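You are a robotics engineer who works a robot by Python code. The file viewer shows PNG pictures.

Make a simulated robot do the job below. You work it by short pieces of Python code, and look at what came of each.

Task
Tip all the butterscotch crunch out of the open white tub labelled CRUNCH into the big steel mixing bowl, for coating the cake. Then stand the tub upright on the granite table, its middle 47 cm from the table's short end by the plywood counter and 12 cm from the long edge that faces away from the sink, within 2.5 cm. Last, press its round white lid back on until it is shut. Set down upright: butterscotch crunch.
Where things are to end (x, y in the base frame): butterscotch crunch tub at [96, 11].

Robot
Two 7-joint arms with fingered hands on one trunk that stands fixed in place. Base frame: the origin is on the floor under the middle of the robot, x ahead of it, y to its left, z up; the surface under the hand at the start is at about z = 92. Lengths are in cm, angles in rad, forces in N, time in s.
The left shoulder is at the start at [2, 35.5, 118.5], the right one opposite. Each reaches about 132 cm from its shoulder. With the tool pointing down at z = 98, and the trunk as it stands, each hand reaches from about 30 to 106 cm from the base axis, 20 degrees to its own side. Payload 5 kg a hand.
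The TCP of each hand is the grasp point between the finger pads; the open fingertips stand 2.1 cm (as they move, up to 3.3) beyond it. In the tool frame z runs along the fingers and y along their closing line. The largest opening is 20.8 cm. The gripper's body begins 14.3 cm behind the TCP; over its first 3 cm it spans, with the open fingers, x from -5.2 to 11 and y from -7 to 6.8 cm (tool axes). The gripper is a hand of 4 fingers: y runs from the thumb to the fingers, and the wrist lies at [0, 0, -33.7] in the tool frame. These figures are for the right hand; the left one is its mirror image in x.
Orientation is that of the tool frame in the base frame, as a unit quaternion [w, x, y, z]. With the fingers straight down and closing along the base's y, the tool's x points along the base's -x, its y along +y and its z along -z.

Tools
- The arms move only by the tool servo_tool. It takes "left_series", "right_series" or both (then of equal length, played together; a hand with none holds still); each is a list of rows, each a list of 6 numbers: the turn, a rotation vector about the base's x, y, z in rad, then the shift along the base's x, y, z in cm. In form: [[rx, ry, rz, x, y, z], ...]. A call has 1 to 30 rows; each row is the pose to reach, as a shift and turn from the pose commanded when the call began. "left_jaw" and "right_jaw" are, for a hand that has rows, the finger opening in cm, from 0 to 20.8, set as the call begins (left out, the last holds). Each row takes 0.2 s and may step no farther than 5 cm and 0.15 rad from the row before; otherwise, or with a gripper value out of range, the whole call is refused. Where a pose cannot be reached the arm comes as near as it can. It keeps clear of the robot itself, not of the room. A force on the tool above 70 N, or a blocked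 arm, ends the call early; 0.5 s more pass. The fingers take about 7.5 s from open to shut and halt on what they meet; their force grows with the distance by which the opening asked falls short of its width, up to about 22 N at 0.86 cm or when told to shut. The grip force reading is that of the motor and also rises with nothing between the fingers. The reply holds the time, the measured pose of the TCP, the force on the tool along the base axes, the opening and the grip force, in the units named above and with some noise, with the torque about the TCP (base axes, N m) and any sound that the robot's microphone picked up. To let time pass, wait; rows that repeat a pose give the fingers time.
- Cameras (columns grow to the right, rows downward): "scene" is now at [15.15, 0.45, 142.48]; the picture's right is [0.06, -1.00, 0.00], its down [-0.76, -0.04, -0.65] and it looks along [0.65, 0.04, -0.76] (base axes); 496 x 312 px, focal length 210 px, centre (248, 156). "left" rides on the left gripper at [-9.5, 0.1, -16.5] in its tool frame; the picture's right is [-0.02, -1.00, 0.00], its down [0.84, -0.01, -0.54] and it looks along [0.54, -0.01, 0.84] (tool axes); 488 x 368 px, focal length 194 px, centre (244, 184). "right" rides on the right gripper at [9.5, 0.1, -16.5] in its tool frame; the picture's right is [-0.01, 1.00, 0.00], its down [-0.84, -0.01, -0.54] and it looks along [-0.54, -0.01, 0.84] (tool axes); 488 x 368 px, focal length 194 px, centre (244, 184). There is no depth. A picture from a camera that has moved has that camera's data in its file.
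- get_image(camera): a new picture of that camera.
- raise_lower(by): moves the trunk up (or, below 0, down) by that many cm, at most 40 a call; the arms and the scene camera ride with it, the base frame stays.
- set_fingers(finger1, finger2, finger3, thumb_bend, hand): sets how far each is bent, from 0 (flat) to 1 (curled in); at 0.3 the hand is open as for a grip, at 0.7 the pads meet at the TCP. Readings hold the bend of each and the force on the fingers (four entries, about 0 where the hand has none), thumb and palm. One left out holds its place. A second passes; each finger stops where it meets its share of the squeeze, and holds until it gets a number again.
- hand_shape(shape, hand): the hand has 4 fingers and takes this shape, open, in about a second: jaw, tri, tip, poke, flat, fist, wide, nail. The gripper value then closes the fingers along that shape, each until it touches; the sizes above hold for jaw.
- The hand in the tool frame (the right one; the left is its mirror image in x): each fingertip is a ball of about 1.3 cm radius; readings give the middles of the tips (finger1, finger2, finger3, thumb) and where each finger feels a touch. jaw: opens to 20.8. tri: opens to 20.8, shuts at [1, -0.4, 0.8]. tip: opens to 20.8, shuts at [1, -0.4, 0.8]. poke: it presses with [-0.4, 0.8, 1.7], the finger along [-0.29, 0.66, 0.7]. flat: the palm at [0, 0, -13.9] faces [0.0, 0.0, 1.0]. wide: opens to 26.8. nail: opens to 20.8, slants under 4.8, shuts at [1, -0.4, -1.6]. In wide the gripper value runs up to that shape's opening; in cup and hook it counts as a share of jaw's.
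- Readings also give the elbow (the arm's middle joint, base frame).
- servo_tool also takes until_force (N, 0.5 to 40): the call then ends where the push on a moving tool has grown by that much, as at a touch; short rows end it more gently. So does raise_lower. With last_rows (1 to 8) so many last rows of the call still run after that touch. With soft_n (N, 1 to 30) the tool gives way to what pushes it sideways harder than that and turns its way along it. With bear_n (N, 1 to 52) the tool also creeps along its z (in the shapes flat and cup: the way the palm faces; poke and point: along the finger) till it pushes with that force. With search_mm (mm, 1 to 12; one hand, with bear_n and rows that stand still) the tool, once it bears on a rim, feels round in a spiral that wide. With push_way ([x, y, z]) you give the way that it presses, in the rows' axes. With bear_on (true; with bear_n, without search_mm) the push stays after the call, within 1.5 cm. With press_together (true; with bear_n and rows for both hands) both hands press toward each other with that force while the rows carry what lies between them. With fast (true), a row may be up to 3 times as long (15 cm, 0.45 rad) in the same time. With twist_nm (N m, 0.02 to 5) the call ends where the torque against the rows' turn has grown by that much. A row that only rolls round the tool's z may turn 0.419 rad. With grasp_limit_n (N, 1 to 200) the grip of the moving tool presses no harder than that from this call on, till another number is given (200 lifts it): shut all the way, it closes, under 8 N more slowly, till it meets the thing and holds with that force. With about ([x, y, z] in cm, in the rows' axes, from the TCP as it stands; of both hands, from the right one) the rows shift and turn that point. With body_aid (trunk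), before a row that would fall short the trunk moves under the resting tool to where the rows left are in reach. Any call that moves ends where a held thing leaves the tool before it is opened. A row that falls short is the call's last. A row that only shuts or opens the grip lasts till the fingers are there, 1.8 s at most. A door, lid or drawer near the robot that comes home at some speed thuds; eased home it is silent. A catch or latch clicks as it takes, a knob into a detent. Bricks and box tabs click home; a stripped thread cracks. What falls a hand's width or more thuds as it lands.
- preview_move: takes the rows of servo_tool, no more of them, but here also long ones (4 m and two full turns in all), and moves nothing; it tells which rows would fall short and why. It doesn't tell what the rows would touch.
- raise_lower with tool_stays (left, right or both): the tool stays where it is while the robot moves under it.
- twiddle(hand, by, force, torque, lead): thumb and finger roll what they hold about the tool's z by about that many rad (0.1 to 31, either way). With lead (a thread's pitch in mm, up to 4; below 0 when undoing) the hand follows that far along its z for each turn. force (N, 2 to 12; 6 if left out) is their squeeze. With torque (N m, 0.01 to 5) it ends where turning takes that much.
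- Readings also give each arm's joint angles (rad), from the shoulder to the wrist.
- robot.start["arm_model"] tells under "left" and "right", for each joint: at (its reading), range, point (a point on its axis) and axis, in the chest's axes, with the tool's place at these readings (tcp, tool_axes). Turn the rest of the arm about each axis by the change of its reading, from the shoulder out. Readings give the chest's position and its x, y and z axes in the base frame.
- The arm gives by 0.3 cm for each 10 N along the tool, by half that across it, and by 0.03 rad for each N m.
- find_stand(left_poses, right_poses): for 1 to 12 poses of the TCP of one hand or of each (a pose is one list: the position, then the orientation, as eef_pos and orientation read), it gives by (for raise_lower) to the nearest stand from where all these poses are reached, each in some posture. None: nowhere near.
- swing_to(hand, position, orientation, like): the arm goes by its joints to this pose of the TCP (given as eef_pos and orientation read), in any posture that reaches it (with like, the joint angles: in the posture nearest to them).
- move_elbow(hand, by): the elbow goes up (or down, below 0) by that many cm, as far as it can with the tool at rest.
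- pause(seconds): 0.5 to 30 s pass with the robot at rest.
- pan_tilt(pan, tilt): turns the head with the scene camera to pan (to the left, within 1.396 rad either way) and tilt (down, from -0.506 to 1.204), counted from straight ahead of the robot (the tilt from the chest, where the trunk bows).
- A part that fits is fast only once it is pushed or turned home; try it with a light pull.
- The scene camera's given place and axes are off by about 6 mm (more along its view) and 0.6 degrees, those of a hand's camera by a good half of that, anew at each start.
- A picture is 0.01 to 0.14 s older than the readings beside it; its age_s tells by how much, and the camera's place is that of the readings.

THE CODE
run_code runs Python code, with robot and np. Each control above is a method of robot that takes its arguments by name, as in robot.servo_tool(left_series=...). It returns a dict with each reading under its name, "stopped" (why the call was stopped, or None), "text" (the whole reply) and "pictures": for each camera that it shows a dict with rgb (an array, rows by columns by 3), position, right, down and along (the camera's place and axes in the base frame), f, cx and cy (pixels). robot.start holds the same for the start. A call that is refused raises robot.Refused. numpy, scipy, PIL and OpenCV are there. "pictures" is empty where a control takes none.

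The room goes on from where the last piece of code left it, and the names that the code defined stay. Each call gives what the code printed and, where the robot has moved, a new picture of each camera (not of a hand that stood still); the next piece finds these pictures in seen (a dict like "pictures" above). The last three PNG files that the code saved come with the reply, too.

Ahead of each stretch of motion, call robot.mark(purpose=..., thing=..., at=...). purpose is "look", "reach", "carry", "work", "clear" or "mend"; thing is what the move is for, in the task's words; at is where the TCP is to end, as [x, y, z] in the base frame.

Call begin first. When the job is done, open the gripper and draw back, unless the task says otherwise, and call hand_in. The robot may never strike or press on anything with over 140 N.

Request:
begin()

```text
The code runs in /workdir/runs/start0.
time_s: 0.0
left_eef_pos: [44.67, 75.34, 131.09]
left_orientation: [0.0, -0.001, 1.0, -0.001]
left_contact_force: [-0.4, 0.7, 0.4]
left_moment: [-0.03, 0.02, 0.0]
left_gripper_width: 20.76
left_finger_force: 0.1
left_shape: jaw
left_bend: [0.3, 0.3, 0.3, 0.3]
left_finger forces: [0.0, 0.0, 0.0, 0.0, 0.0, 0.1]
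left_fingertips: [[-2.9, 11.74, 0.79], [2.85, 11.69, 0.82], [2.92, -11.64, 0.84], [-2.97, -11.65, 0.84]]
left_joint angles: [0.192, 2.358, -0.037, 1.574, -0.789, 1.733, -1.595]
left_elbow: [-1.26, 71.61, 154.55]
right_eef_pos: [64.91, -18.66, 135.34]
right_orientation: [0.0, -0.101, 0.995, 0.0]
right_contact_force: [0.4, 0.7, 0.0]
right_moment: [-0.02, 0.0, 0.01]
right_gripper_width: 20.79
right_finger_force: 0.1
right_shape: jaw
right_bend: [0.3, 0.3, 0.3, 0.3]
right_finger forces: [0.0, 0.0, 0.1, 0.0, 0.0, 0.0]
right_fingertips: [[2.95, 11.57, 0.91], [-2.9, 11.62, 0.84], [-2.94, -11.65, 0.88], [2.9, -11.71, 0.77]]
right_joint angles: [2.21, 0.417, -1.504, 1.307, -1.052, 2.011, 2.395]
right_elbow: [40.49, -52.78, 147.19]
trunk travel left (down, up): [-56.3, 5.8]
chest position: [-0.0, -0.01, 118.44]
chest axes: [[1.0, 0.0, -0.0011], [0.0, 1.0, 0.0], [0.0011, 0.0, 1.0]]
head pan, tilt: [0.056, 0.864]
at 0 s; pictures: scene, right, left
```

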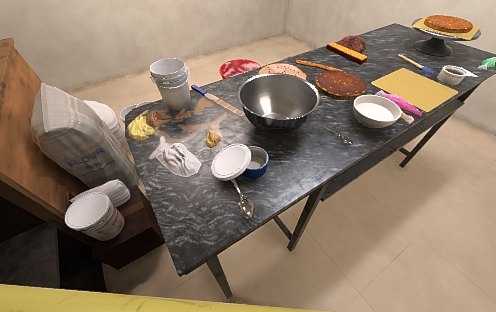

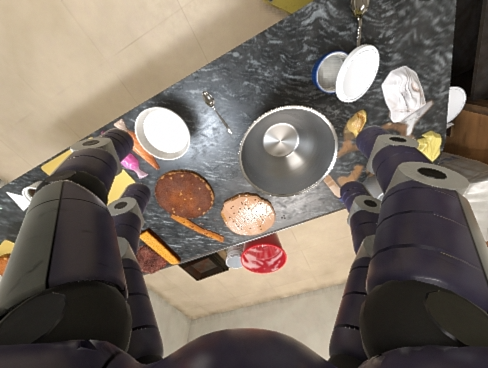

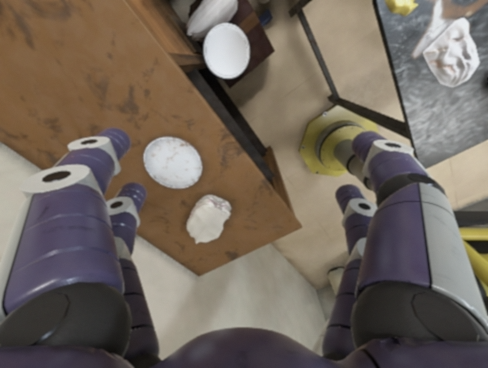

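```python
from PIL import Image
import json
print(robot.start.keys())
P=robot.start['pictures']
for k,p in P.items():
    print(k,{a:b for a,b in p.items() if a!='rgb'})
def save(p,name,s=3,box=None):
    im=Image.fromarray(np.asarray(p['rgb']).astype(np.uint8))
    if box: im=im.crop(box)
    im=im.resize((int(im.width*s),int(im.height*s)),Image.BICUBIC)
    im.save(name)
save(P['scene'],'a.png',3)
save(P['right'],'b.png',3)
save(P['left'],'c.png',3)
print(robot.start['arm_model'])
```

```text
dict_keys(['stopped', 'text', 'time_s', 'left_eef_pos', 'left_orientation', 'left_contact_force', 'left_moment', 'left_gripper_width', 'left_finger_force', 'left_shape', 'left_bend', 'left_finger forces', 'left_fingertips', 'left_joint angles', 'left_elbow', 'right_eef_pos', 'right_orientation', 'right_contact_force', 'right_moment', 'right_gripper_width', 'right_finger_force', 'right_shape', 'right_bend', 'right_finger forces', 'right_fingertips', 'right_joint angles', 'right_elbow', 'trunk travel left (down, up)', 'chest position', 'chest axes', 'head pan, tilt', 'pictures', 'arm_model'])
scene {'position': array([ 15.15,   0.45, 142.48]), 'right': array([ 0.0551, -0.9985,  0.    ]), 'down': array([-0.7598, -0.0419, -0.6489]), 'along': array([ 0.6479,  0.0358, -0.7609]), 'f': 209.8, 'cx': 248.0, 'cy': 156.0, 'age_s': 0.035}
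right {'position': array([ 55.49, -20.5 , 151.83]), 'right': array([-1.894e-01,  9.819e-01,  5.000e-04]), 'down': array([0.8266, 0.1591, 0.5399]), 'along': array([ 0.53  ,  0.1026, -0.8418]), 'f': 194.3, 'cx': 244.0, 'cy': 184.0, 'age_s': 0.047}
left {'position': array([ 54.08,  75.51, 147.72]), 'right': array([ 1.530e-02, -9.999e-01,  1.000e-04]), 'down': array([-0.8428, -0.0128,  0.5379]), 'along': array([-0.5379, -0.0083, -0.8429]), 'f': 194.3, 'cx': 244.0, 'cy': 184.0, 'age_s': 0.034}
{'left': {'at': [0.19251, 2.35794, -0.03683, 1.57376, -0.78837, 1.73329, -1.59453], 'range': [[-1.15192, 2.96706], [-0.40143, 2.56563], [-2.56563, 2.56563], [0.03491, 2.51327], [-2.86234, 2.86234], [-2.00713, 2.00713], [-3.00197, 3.00197]], 'point': [[2.0, 26.86, 0.0], [2.0, 35.53, 0.0], [-0.07, 46.33, 10.63], [-1.24, 71.6, 36.04], [13.12, 74.59, 41.09], [44.66, 75.36, 46.32], [44.67, 75.36, 40.82]], 'axis': [[0.0, -1.0, 0.0], [0.9815, 0.0, 0.1913], [0.1355, -0.7059, -0.6952], [0.0987, 0.7078, -0.6995], [-0.9863, -0.024, -0.1635], [-0.0243, 0.9997, 0.0002], [-0.0018, -0.0002, 1.0]], 'slides': [False, False, False, False, False, False, False], 'tcp': [44.72, 75.36, 12.6], 'tool_axes': [[-1.0, -0.0005, -0.0018], [-0.0005, 1.0, 0.0002], [0.0018, 0.0002, -1.0]]}, 'right': {'at': [2.20924, 0.41766, -1.50465, 1.30778, -1.05191, 2.00992, 2.39546], 'range': [[-1.15192, 2.96706], [-0.40143, 2.56563], [-2.56563, 2.56563], [0.03491, 2.51327], [-2.86234, 2.86234], [-2.00713, 2.00713], [-3.00197, 3.00197]], 'point': [[2.0, -26.86, 0.0], [2.0, -35.53, 0.0], [13.22, -41.73, 8.33], [40.47, -52.81, 28.86], [49.85, -43.48, 36.94], [64.77, -18.68, 50.56], [64.78, -18.68, 45.06]], 'axis': [[0.0, -1.0, 0.0], [0.596, 0.0, -0.803], [0.734, -0.4056, 0.5448], [-0.6162, -0.0605, 0.7853], [0.4666, 0.7753, 0.4258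], [-0.8566, 0.516, -0.0009], [0.0012, 0.0001, -1.0]], 'slides': [False, False, False, False, False, False, False], 'tcp': [64.81, -18.67, 16.84], 'tool_axes': [[-0.9793, -0.2026, -0.0012], [-0.2026, 0.9793, -0.0001], [0.0012, 0.0001, -1.0]]}}
at 0 s; pictures: a.png, b.png, c.png
```

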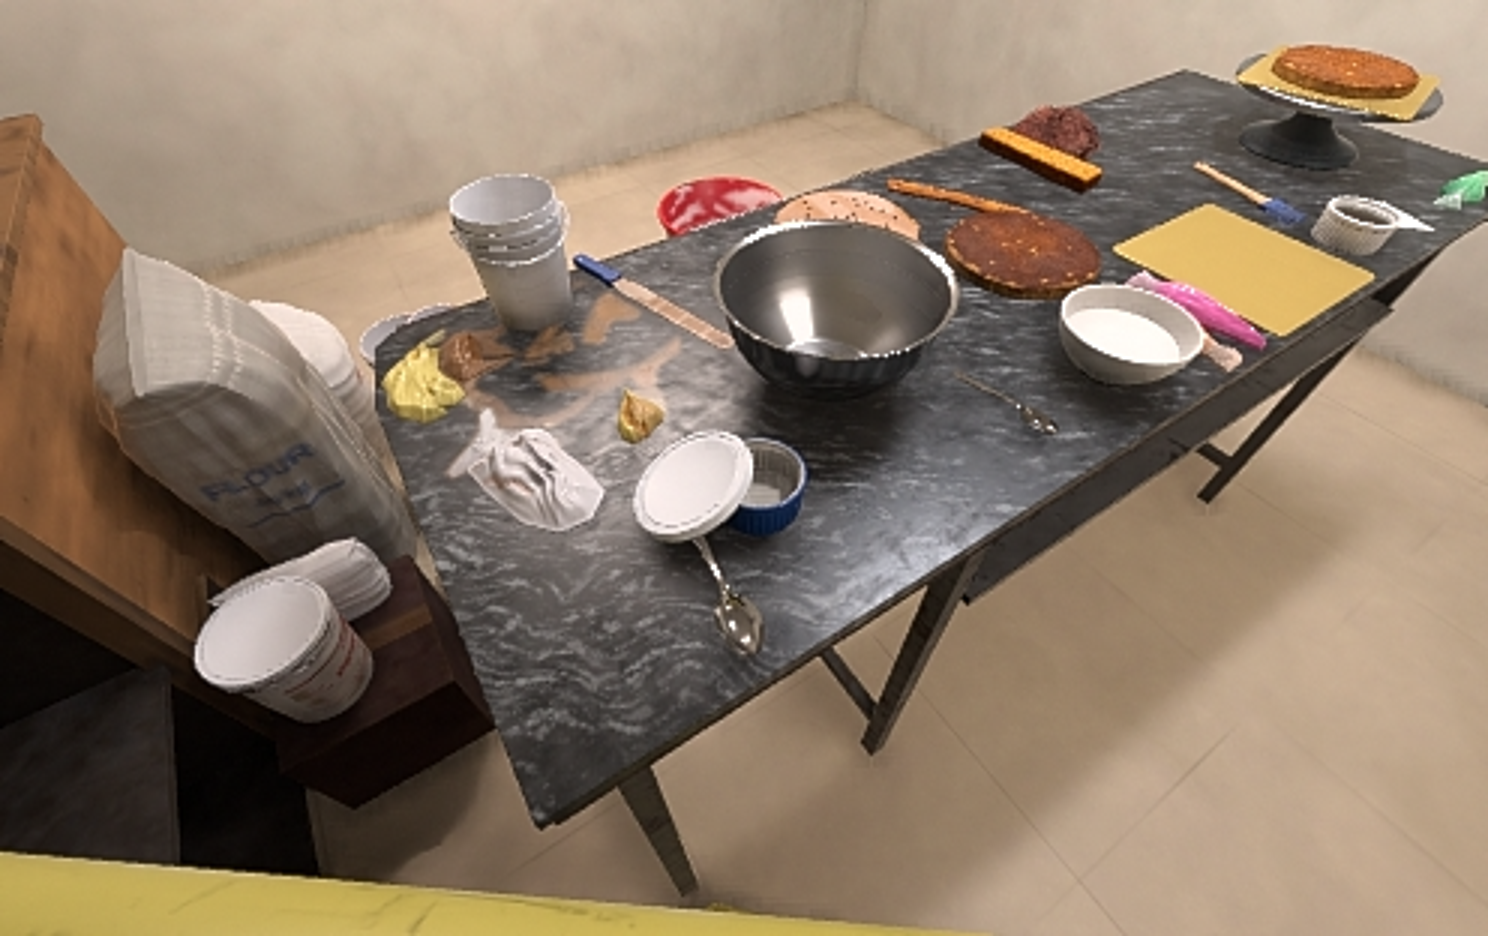

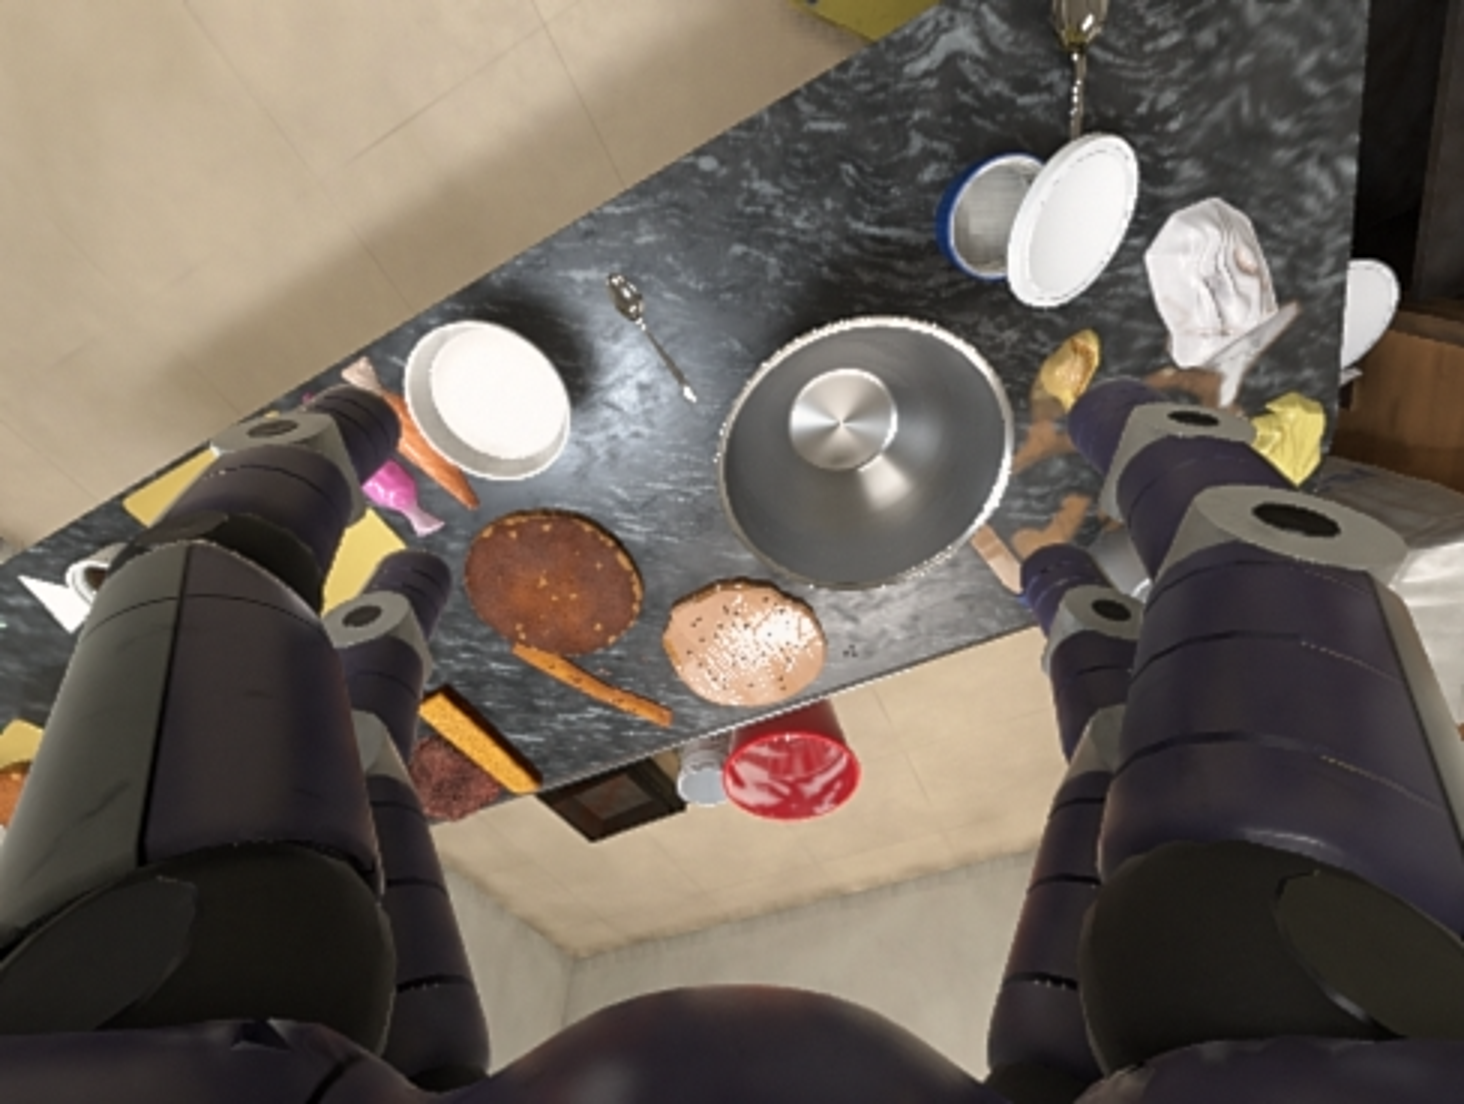

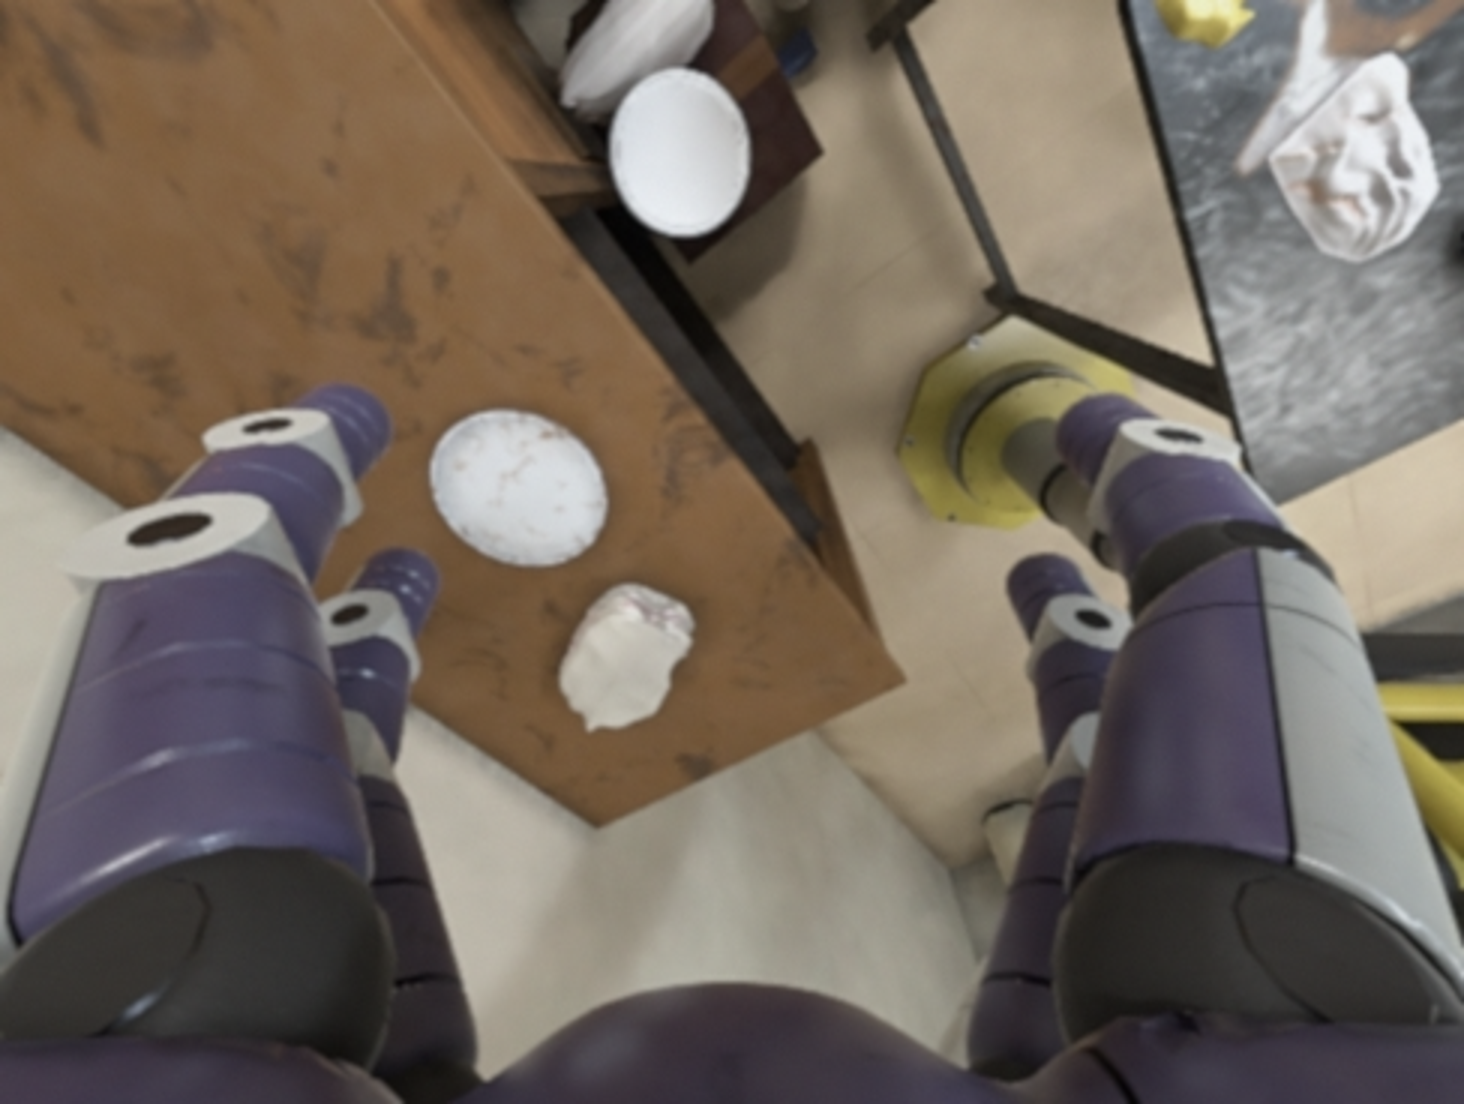

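```python
import cv2
def avg(cam,n=6):
    ps=[robot.get_image(camera=cam)['pictures'][cam] for _ in range(n)]
    p=dict(ps[-1]); p['rgb']=np.mean([np.asarray(q['rgb']).astype(float) for q in ps],0)
    for k in ['position','right','down','along']:
        p[k]=np.mean([q[k] for q in ps],0)
    return p
def ray(p,u,v):
    d=p['along']+p['right']*(u-p['cx'])/p['f']+p['down']*(v-p['cy'])/p['f']
    return np.array(p['position']),d/np.linalg.norm(d)
def onz(p,u,v,z):
    o,d=ray(p,u,v); return o+d*(z-o[2])/d[2]
def proj(p,X):
    X=np.atleast_2d(X)-p['position']
    w=X@p['along']
    return np.stack([p['cx']+p['f']*(X@p['right'])/w,p['cy']+p['f']*(X@p['down'])/w],-1)
def tri(obs):
    A=np.zeros((3,3));b=np.zeros(3)
    rs=[ray(*o) for o in obs]
    for o,d in rs:
        M=np.eye(3)-np.outer(d,d);A+=M;b+=M@o
    X=np.linalg.solve(A,b)
    return X,[np.linalg.norm(np.cross(X-o,d)) for o,d in rs]
from PIL import ImageDraw
def zoom(p,name,box,s=10,curves=[],grid=10,gain=1.0):
    im=Image.fromarray(np.clip(np.asarray(p['rgb'])*gain,0,255).astype(np.uint8)).crop(box)
    im=im.resize((im.width*s,im.height*s),Image.BICUBIC)
    d=ImageDraw.Draw(im)
    if grid:
        for u in range((box[0]//grid+1)*grid,box[2],grid):
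            d.line([((u-box[0])*s,0),((u-box[0])*s,8)],fill=(0,255,0)); d.text(((u-box[0])*s+2,8),str(u),fill=(0,255,0))
        for v in range((box[1]//grid+1)*grid,box[3],grid):
            d.line([(0,(v-box[1])*s),(8,(v-box[1])*s)],fill=(0,255,0)); d.text((10,(v-box[1])*s-4),str(v),fill=(0,255,0))
        for u in range((box[0]//grid+1)*grid,box[2],grid):
            for v in range((box[1]//grid+1)*grid,box[3],grid):
                x,y=(u-box[0])*s,(v-box[1])*s
                d.ellipse([x-1,y-1,x+1,y+1],fill=(0,255,0))
    for c in curves:
        uv=proj(p,c)
        for u,v in uv:
            x,y=(u-box[0])*s,(v-box[1])*s
            d.ellipse([x-1.2,y-1.2,x+1.2,y+1.2],fill=(255,0,0))
    im.save(name)
S0=avg('scene');R0=avg('right');L0=avg('left')
zoom(S0,'a.png',(115,45,235,135),11)
zoom(S0,'b.png',(190,125,300,225),11)
zoom(R0,'c.png',(295,0,405,120),10)
```

```text
at 0 s; pictures: a.png, b.png, c.png
```

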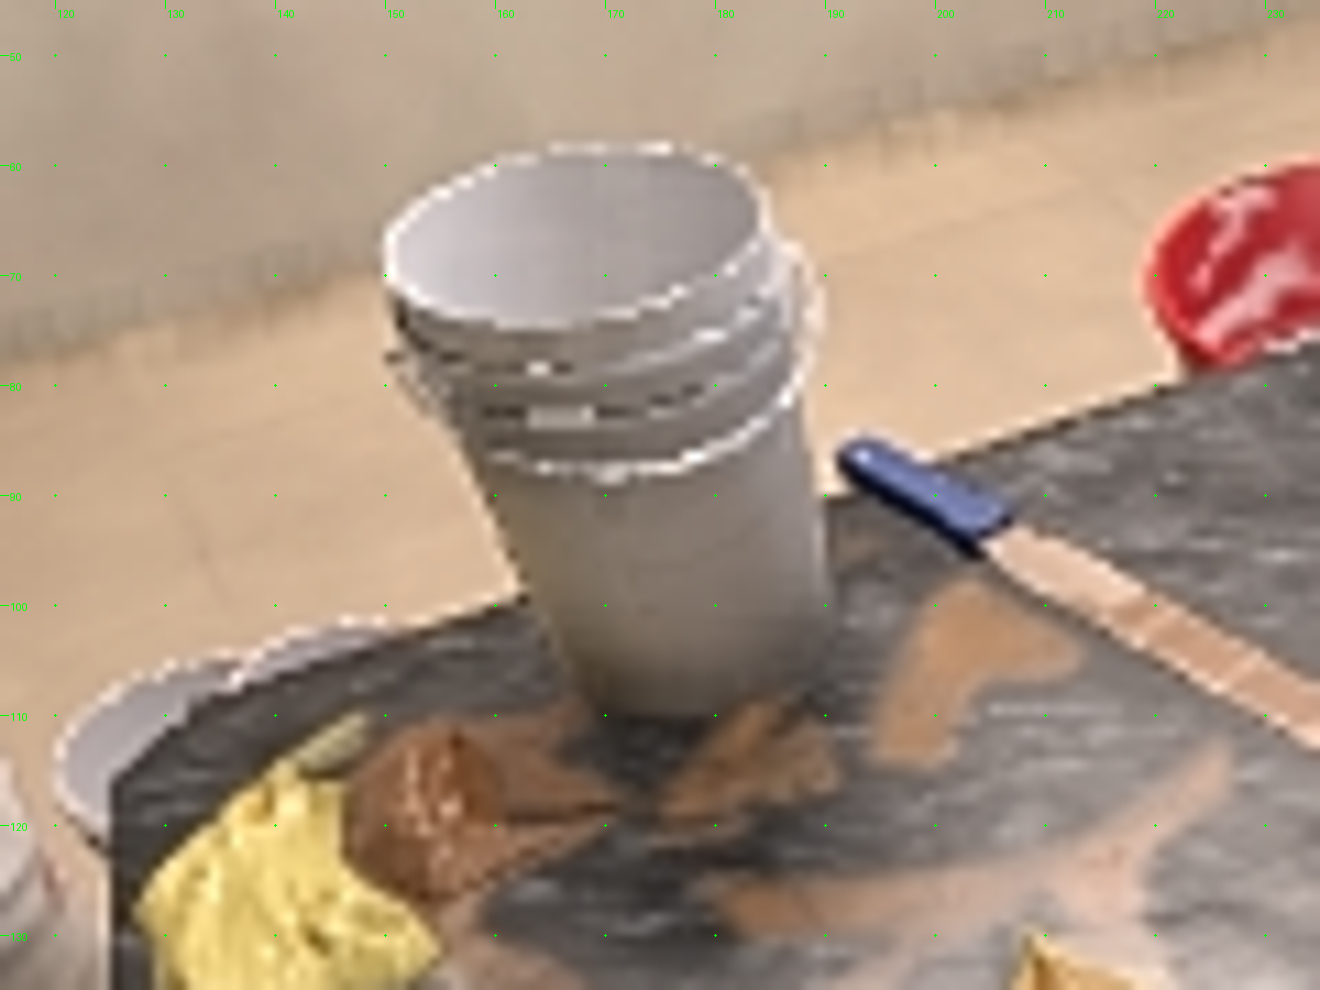

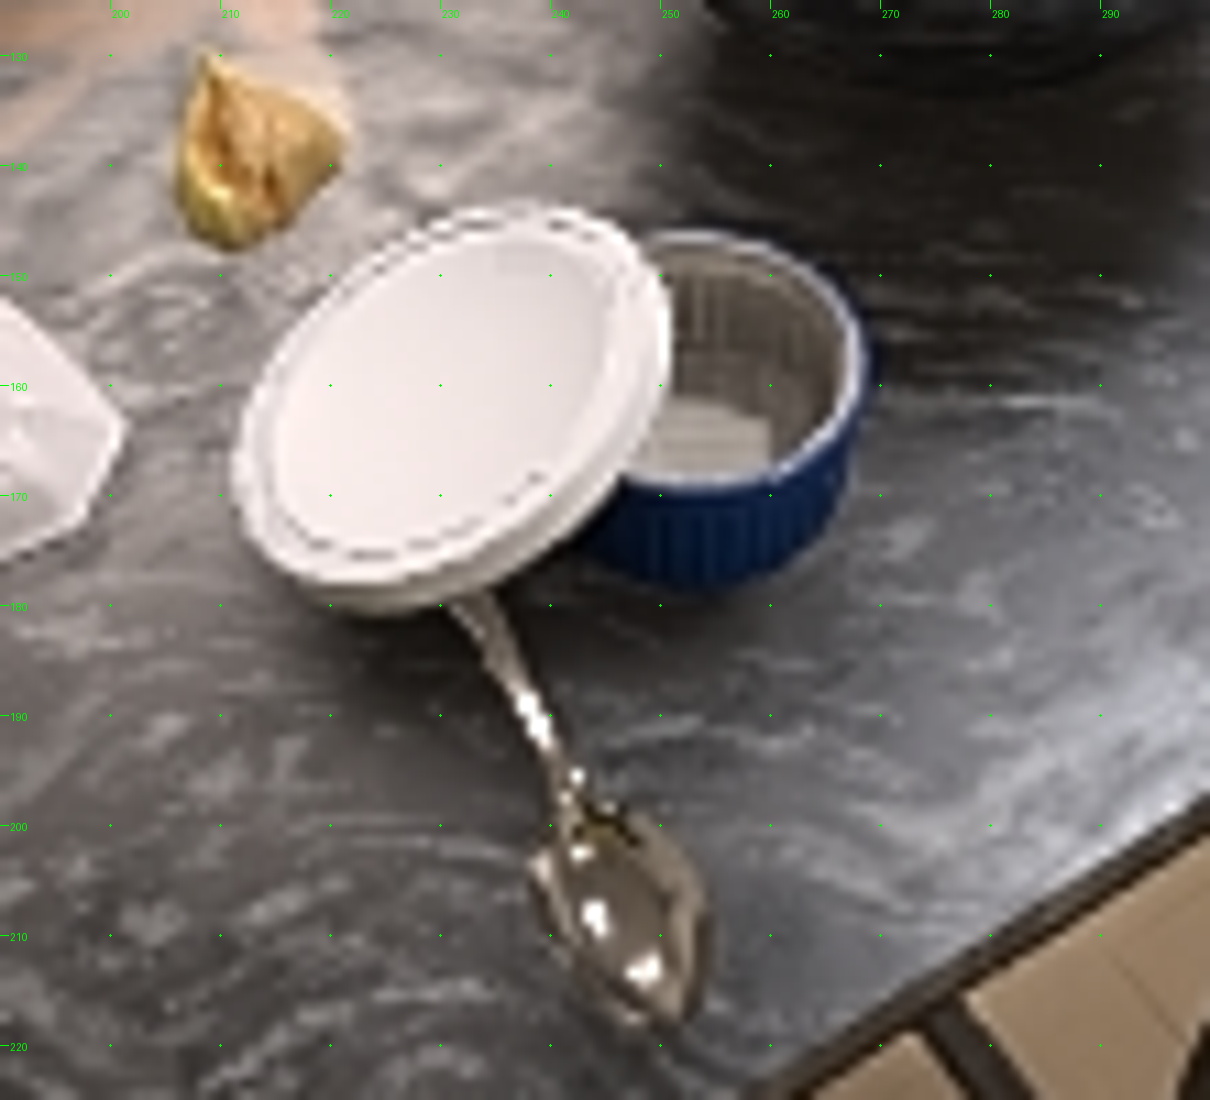

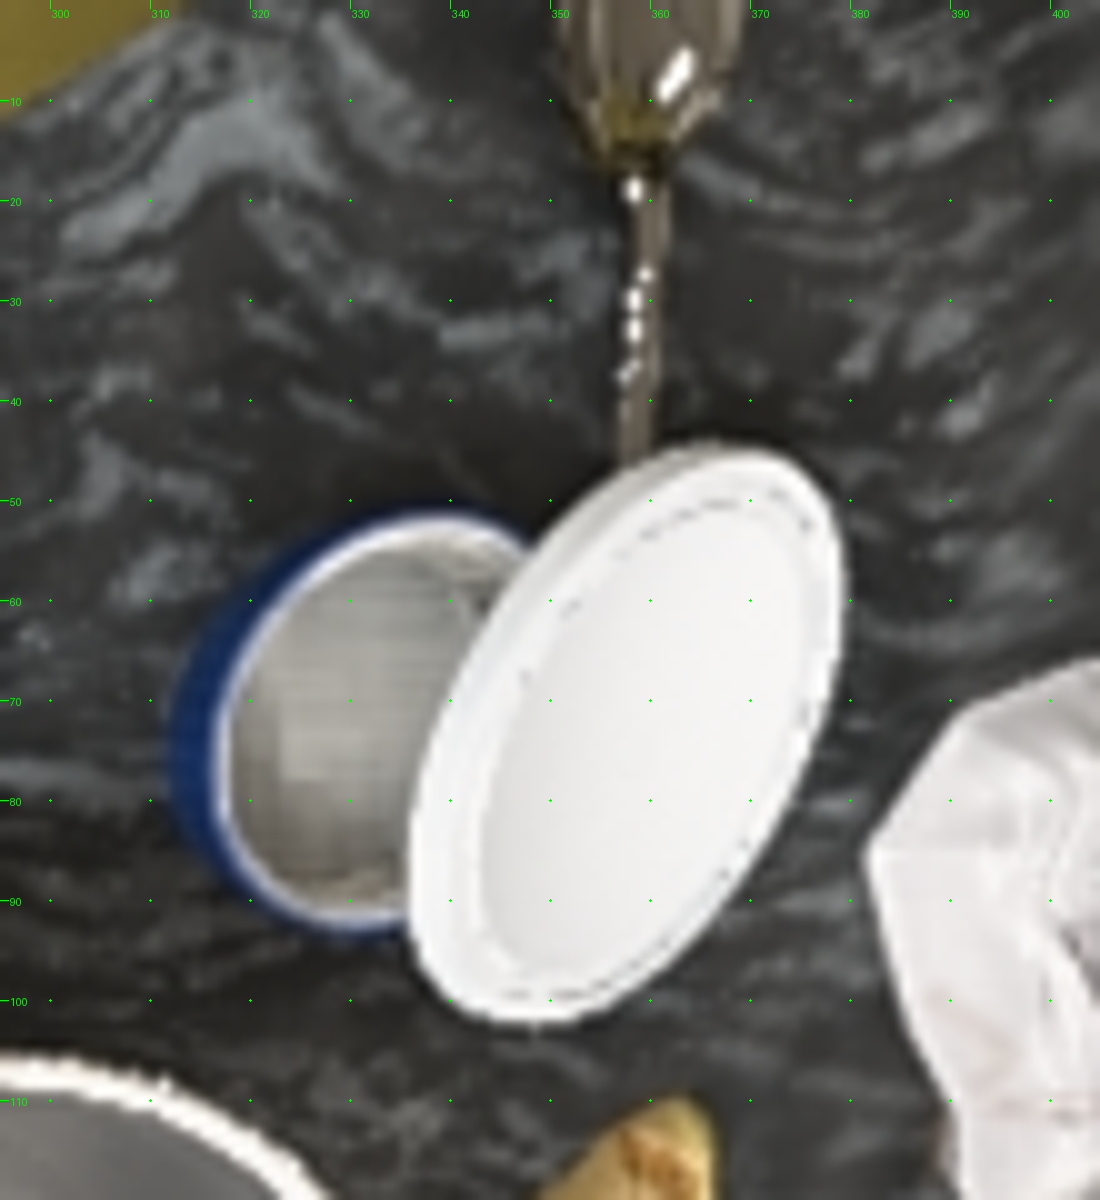

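```python
from scipy.optimize import least_squares
from scipy.spatial.transform import Rotation as Rot
np.set_printoptions(precision=2,suppress=True,linewidth=160)
# table features
print('spoon tip',tri([(S0,955/3,373/3),(R0,695/3,403/3)]))
print('spoon bowl end',tri([(S0,1055/3,433/3),(R0,613/3,273/3)]))
print('corner',tri([(S0,537/3,822/3),(L0,1270/3,506/3)]))
print('cloth tip',tri([(S0,447/3,475/3),(L0,1242/3,173/3),(R0,1297/3,302/3)]))
for nm,(u,v) in dict(c1=(537,822),c2=(377,345),c3=(500,298),e1=(1000,530),e2=(1440,250),far=(1183,70),f2=(660,240)).items():
    print(nm,onz(S0,u/3,v/3,92))
def circ(c,r,n=(0,0,1),N=72):
    n=np.array(n,float);n/=np.linalg.norm(n)
    a=np.cross(n,[1,0,0]);a/=np.linalg.norm(a);b=np.cross(n,a)
    t=np.linspace(0,2*np.pi,N,endpoint=False)
    return np.array(c)+r*(np.outer(np.cos(t),a)+np.outer(np.sin(t),b))
def fitc(p,pts,z):
    X=np.array([onz(p,u,v,z) for u,v in pts])[:,:2]
    r=least_squares(lambda q:np.linalg.norm(X-q[:2],axis=1)-q[2],[*X.mean(0),5])
    return r.x,np.std(r.fun)
def zp(pts,box,s): return [(box[0]+x/s,box[1]+y/s) for x,y in pts]
rimS=zp([(387,255),(410,213),(480,172),(560,150),(650,148),(720,165),(762,205),(740,260),(680,295),(600,322),(520,328),(440,315),(400,290)],(115,45),11)
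botS=zp([(575,695),(620,715),(680,718),(740,705),(800,675),(828,630)],(115,45),11)
print('bot',fitc(S0,botS,92))
for z in [104,106,107,108,110]:
    print(z,fitc(S0,rimS,z))
zoom(R0,'a.png',(225,90,445,240),6)
zoom(S0,'b.png',(225,55,345,145),11)
```

```text
spoon tip (array([ 75.32, -21.24,  91.85]), [np.float64(0.815278411378293), np.float64(0.8152784113782887)])
spoon bowl end (array([ 64.52, -30.28,  92.82]), [np.float64(0.5100567051050133), np.float64(0.5100567051050022)])
corner (array([24.59, 15.95, 90.95]), [np.float64(0.19272571718831868), np.float64(0.19272571718832449)])
cloth tip (array([55.26, 34.23, 91.89]), [np.float64(0.5094629459283881), np.float64(0.27607210409411614), np.float64(0.34779258268510393)])
c1 [24.23 15.72 92.  ]
c2 [75.99 50.3  92.  ]
c3 [86.85 37.88 92.  ]
e1 [ 51.59 -22.47  92.  ]
e2 [106.67 -98.77  92.  ]
far [183.16 -90.86  92.  ]
f2 [103.06  18.14  92.  ]
bot (array([84.78, 32.61,  4.95]), np.float64(0.03487789860811509))
104 (array([91.04, 35.3 ,  6.38]), np.float64(0.08677295418851932))
106 (array([87.09, 33.49,  6.05]), np.float64(0.08226292538454263))
107 (array([85.12, 32.58,  5.89]), np.float64(0.08000791098255468))
108 (array([83.15, 31.67,  5.72]), np.float64(0.07775289658056725))
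110 (array([79.2 , 29.86,  5.39]), np.float64(0.07324286777659032))
at 0 s; pictures: a.png, b.png
```

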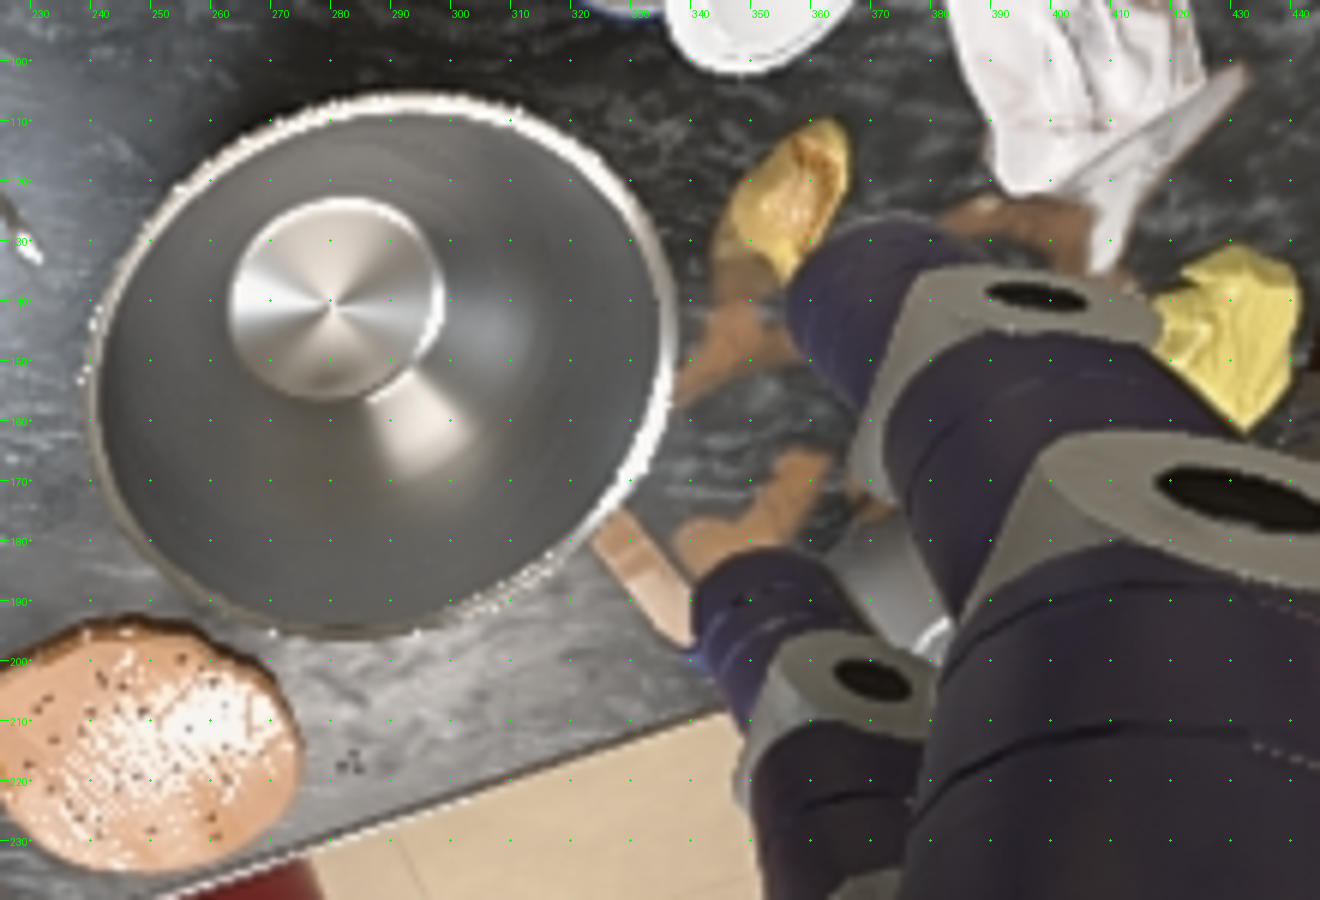

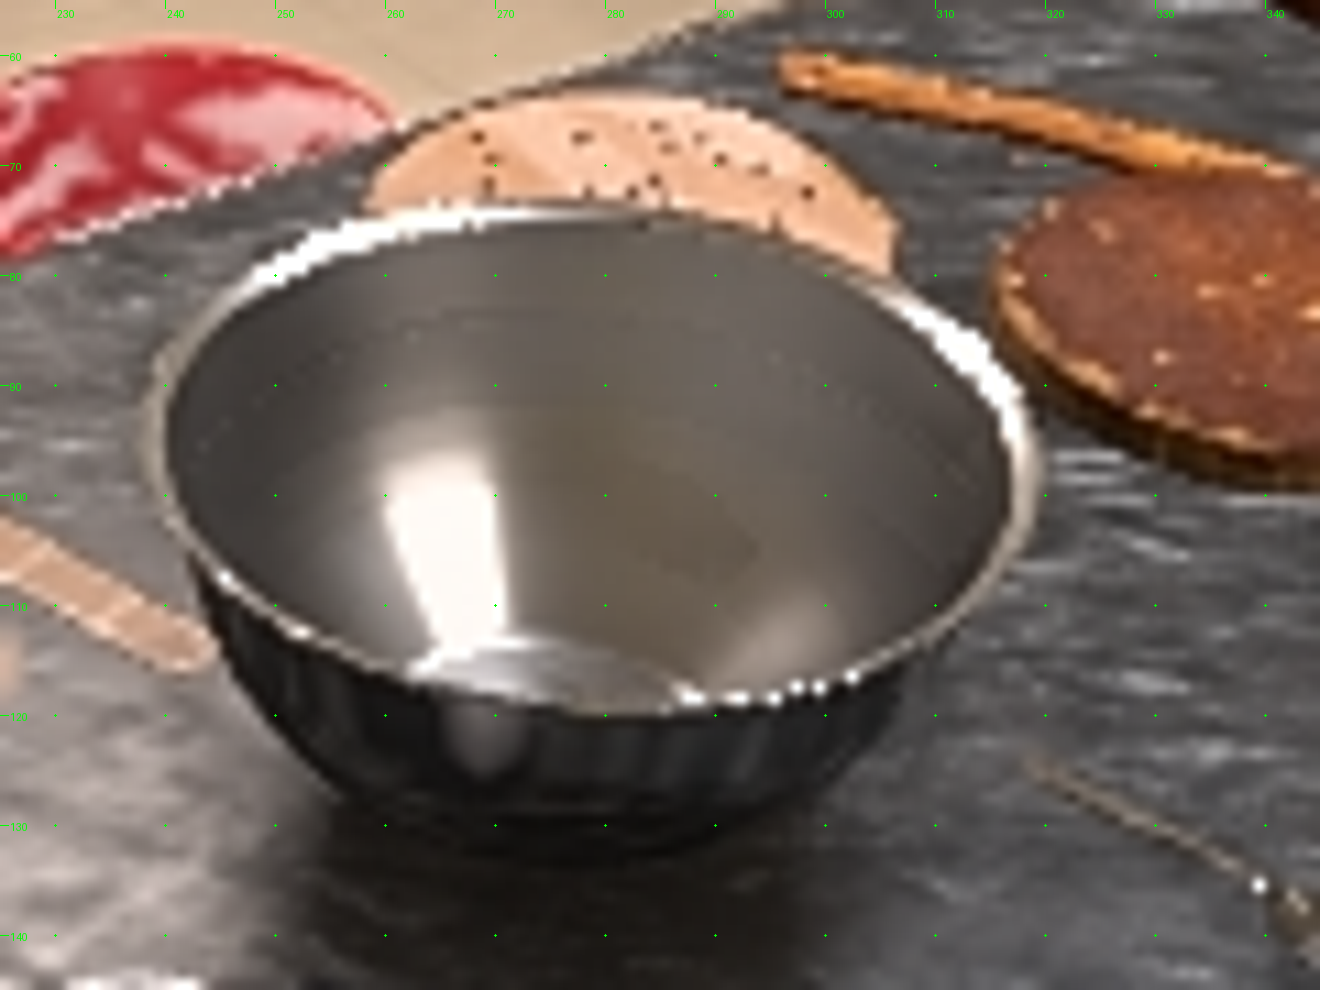

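```python
bS=zp([(140,440),(165,350),(250,270),(350,222),(480,202),(620,202),(760,228),(900,285),(1000,360),(1042,460),(1015,560),(930,645),(800,700),(640,716),(480,703),(320,650),(200,565)],(225,55),11)
bR=zp([(88,400),(105,295),(175,190),(280,120),(400,91),(520,110),(620,180),(675,300),(660,430),(590,540),(480,615),(350,640),(220,610),(125,520)],(225,90),6)
for z in [100,102,103,104,105,106]:
    print(z,fitc(S0,bS,z),fitc(R0,bR,z))
print(onz(R0,225+333/6,90+305/6,92.3))
lS=zp([(232,470),(255,395),(320,300),(400,238),(480,207),(550,205),(620,232),(665,295),(668,360),(625,440),(560,505),(480,555),(400,582),(330,585),(265,550)],(190,125),11)
lR=zp([(410,880),(420,780),(465,665),(540,555),(620,490),(720,452),(790,465),(838,530),(843,620),(815,740),(760,855),(680,955),(600,1010),(530,1025),(460,1005),(420,950)],(295,0),10)
def fit3(obs,x0,fixr=None,level=False):
    def res(q):
        c=q[:3];r=q[3] if fixr is None else fixr;n=np.array([q[4],q[5],1.]) if not level else np.array([0,0,1.]);n/=np.linalg.norm(n)
        C=circ(c,r,n,720);out=[]
        for p,pts in obs:
            uv=proj(p,C)
            for pt in pts:
                i=np.argmin(np.linalg.norm(uv-pt,axis=1));t=uv[(i+1)%720]-uv[i-1];t/=np.linalg.norm(t)
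                e=np.array(pt)-uv[i]
                out.append(t[0]*e[1]-t[1]*e[0])
        return np.array(out)
    r=least_squares(res,x0,diff_step=1e-5,x_scale=[1,1,1,1,.1,.1])
    n=np.array([r.x[4],r.x[5],1.]);n/=np.linalg.norm(n)
    return r.x[:3],r.x[3],n,np.std(r.fun)
print(fit3([(S0,lS),(R0,lR)],[53,8,97,6.2,0.01,0.5]))
print(fit3([(S0,lS)],[53,8,97,6.2,0.01,0.5],fixr=6.1))
print(fit3([(R0,lR)],[53,8,97,6.2,0.01,0.5],fixr=6.1))
for nm,(u,v,z) in dict(sp_h=(577,260,93.5),sp_m=(617,283,93),sp_t=(730,343,92.3),cake=(850,222,94),cakeL=(778,220,94),yel=(420,385,94),brown=(465,357,94),pod=(638,420,93),cloth=(535,475,93)).items():
    print(nm,onz(S0,u/3,v/3,z))
zoom(S0,'a.png',(115,45,325,185),7,curves=[circ([96,11,92],5),circ([96,11,107.1],5.9),circ([84.8,32.6,92],4.95),circ([84.8,32.6,107.1],5.9)])
zoom(R0,'b.png',(225,90,445,240),6,curves=[circ([96,11,92],5),circ([84.8,32.6,92],4.95)])
```

```text
100 (array([81.12, -6.71, 14.53]), np.float64(0.10600361255890194)) (array([76.57, -3.35, 14.2 ]), np.float64(0.1413502901876569))
102 (array([78.02, -6.38, 13.85]), np.float64(0.10101285867194777)) (array([75.76, -4.01, 13.66]), np.float64(0.13589590893403233))
103 (array([76.46, -6.21, 13.51]), np.float64(0.0985174817284715)) (array([75.35, -4.34, 13.38]), np.float64(0.13316871830722127))
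104 (array([74.91, -6.04, 13.16]), np.float64(0.09602210478499439)) (array([74.94, -4.67, 13.11]), np.float64(0.1304415276804093))
105 (array([73.36, -5.87, 12.82]), np.float64(0.09352672784151632)) (array([74.54, -5.  , 12.83]), np.float64(0.12771433705359733))
106 (array([71.8 , -5.7 , 12.48]), np.float64(0.09103135089804042)) (array([74.13, -5.33, 12.56]), np.float64(0.12498714642678554))
[74.73 -4.92 92.3 ]
(array([53.38,  8.1 , 95.78]), np.float64(6.372590353273398), array([0.03, 0.36, 0.93]), np.float64(1.1467868271631558))
(array([51.88,  7.37, 97.37]), np.float64(561.7523720778729), array([0.02, 0.39, 0.92]), np.float64(0.25131586912349485))
(array([53.62,  7.02, 98.47]), np.float64(1228.3929229019645), array([0.02, 0.36, 0.93]), np.float64(0.19979360169542873))
sp_h [94.42 28.65 93.5 ]
sp_m [89.79 22.11 93.  ]
sp_t [78.47  5.72 92.3 ]
cake [106.34 -10.63  94.  ]
cakeL [106.34   0.29  94.  ]
yel [66.82 40.32 94.  ]
brown [71.96 36.88 94.  ]
pod [63.6  14.86 93.  ]
cloth [55.16 24.08 93.  ]
at 0 s; pictures: a.png, b.png
```

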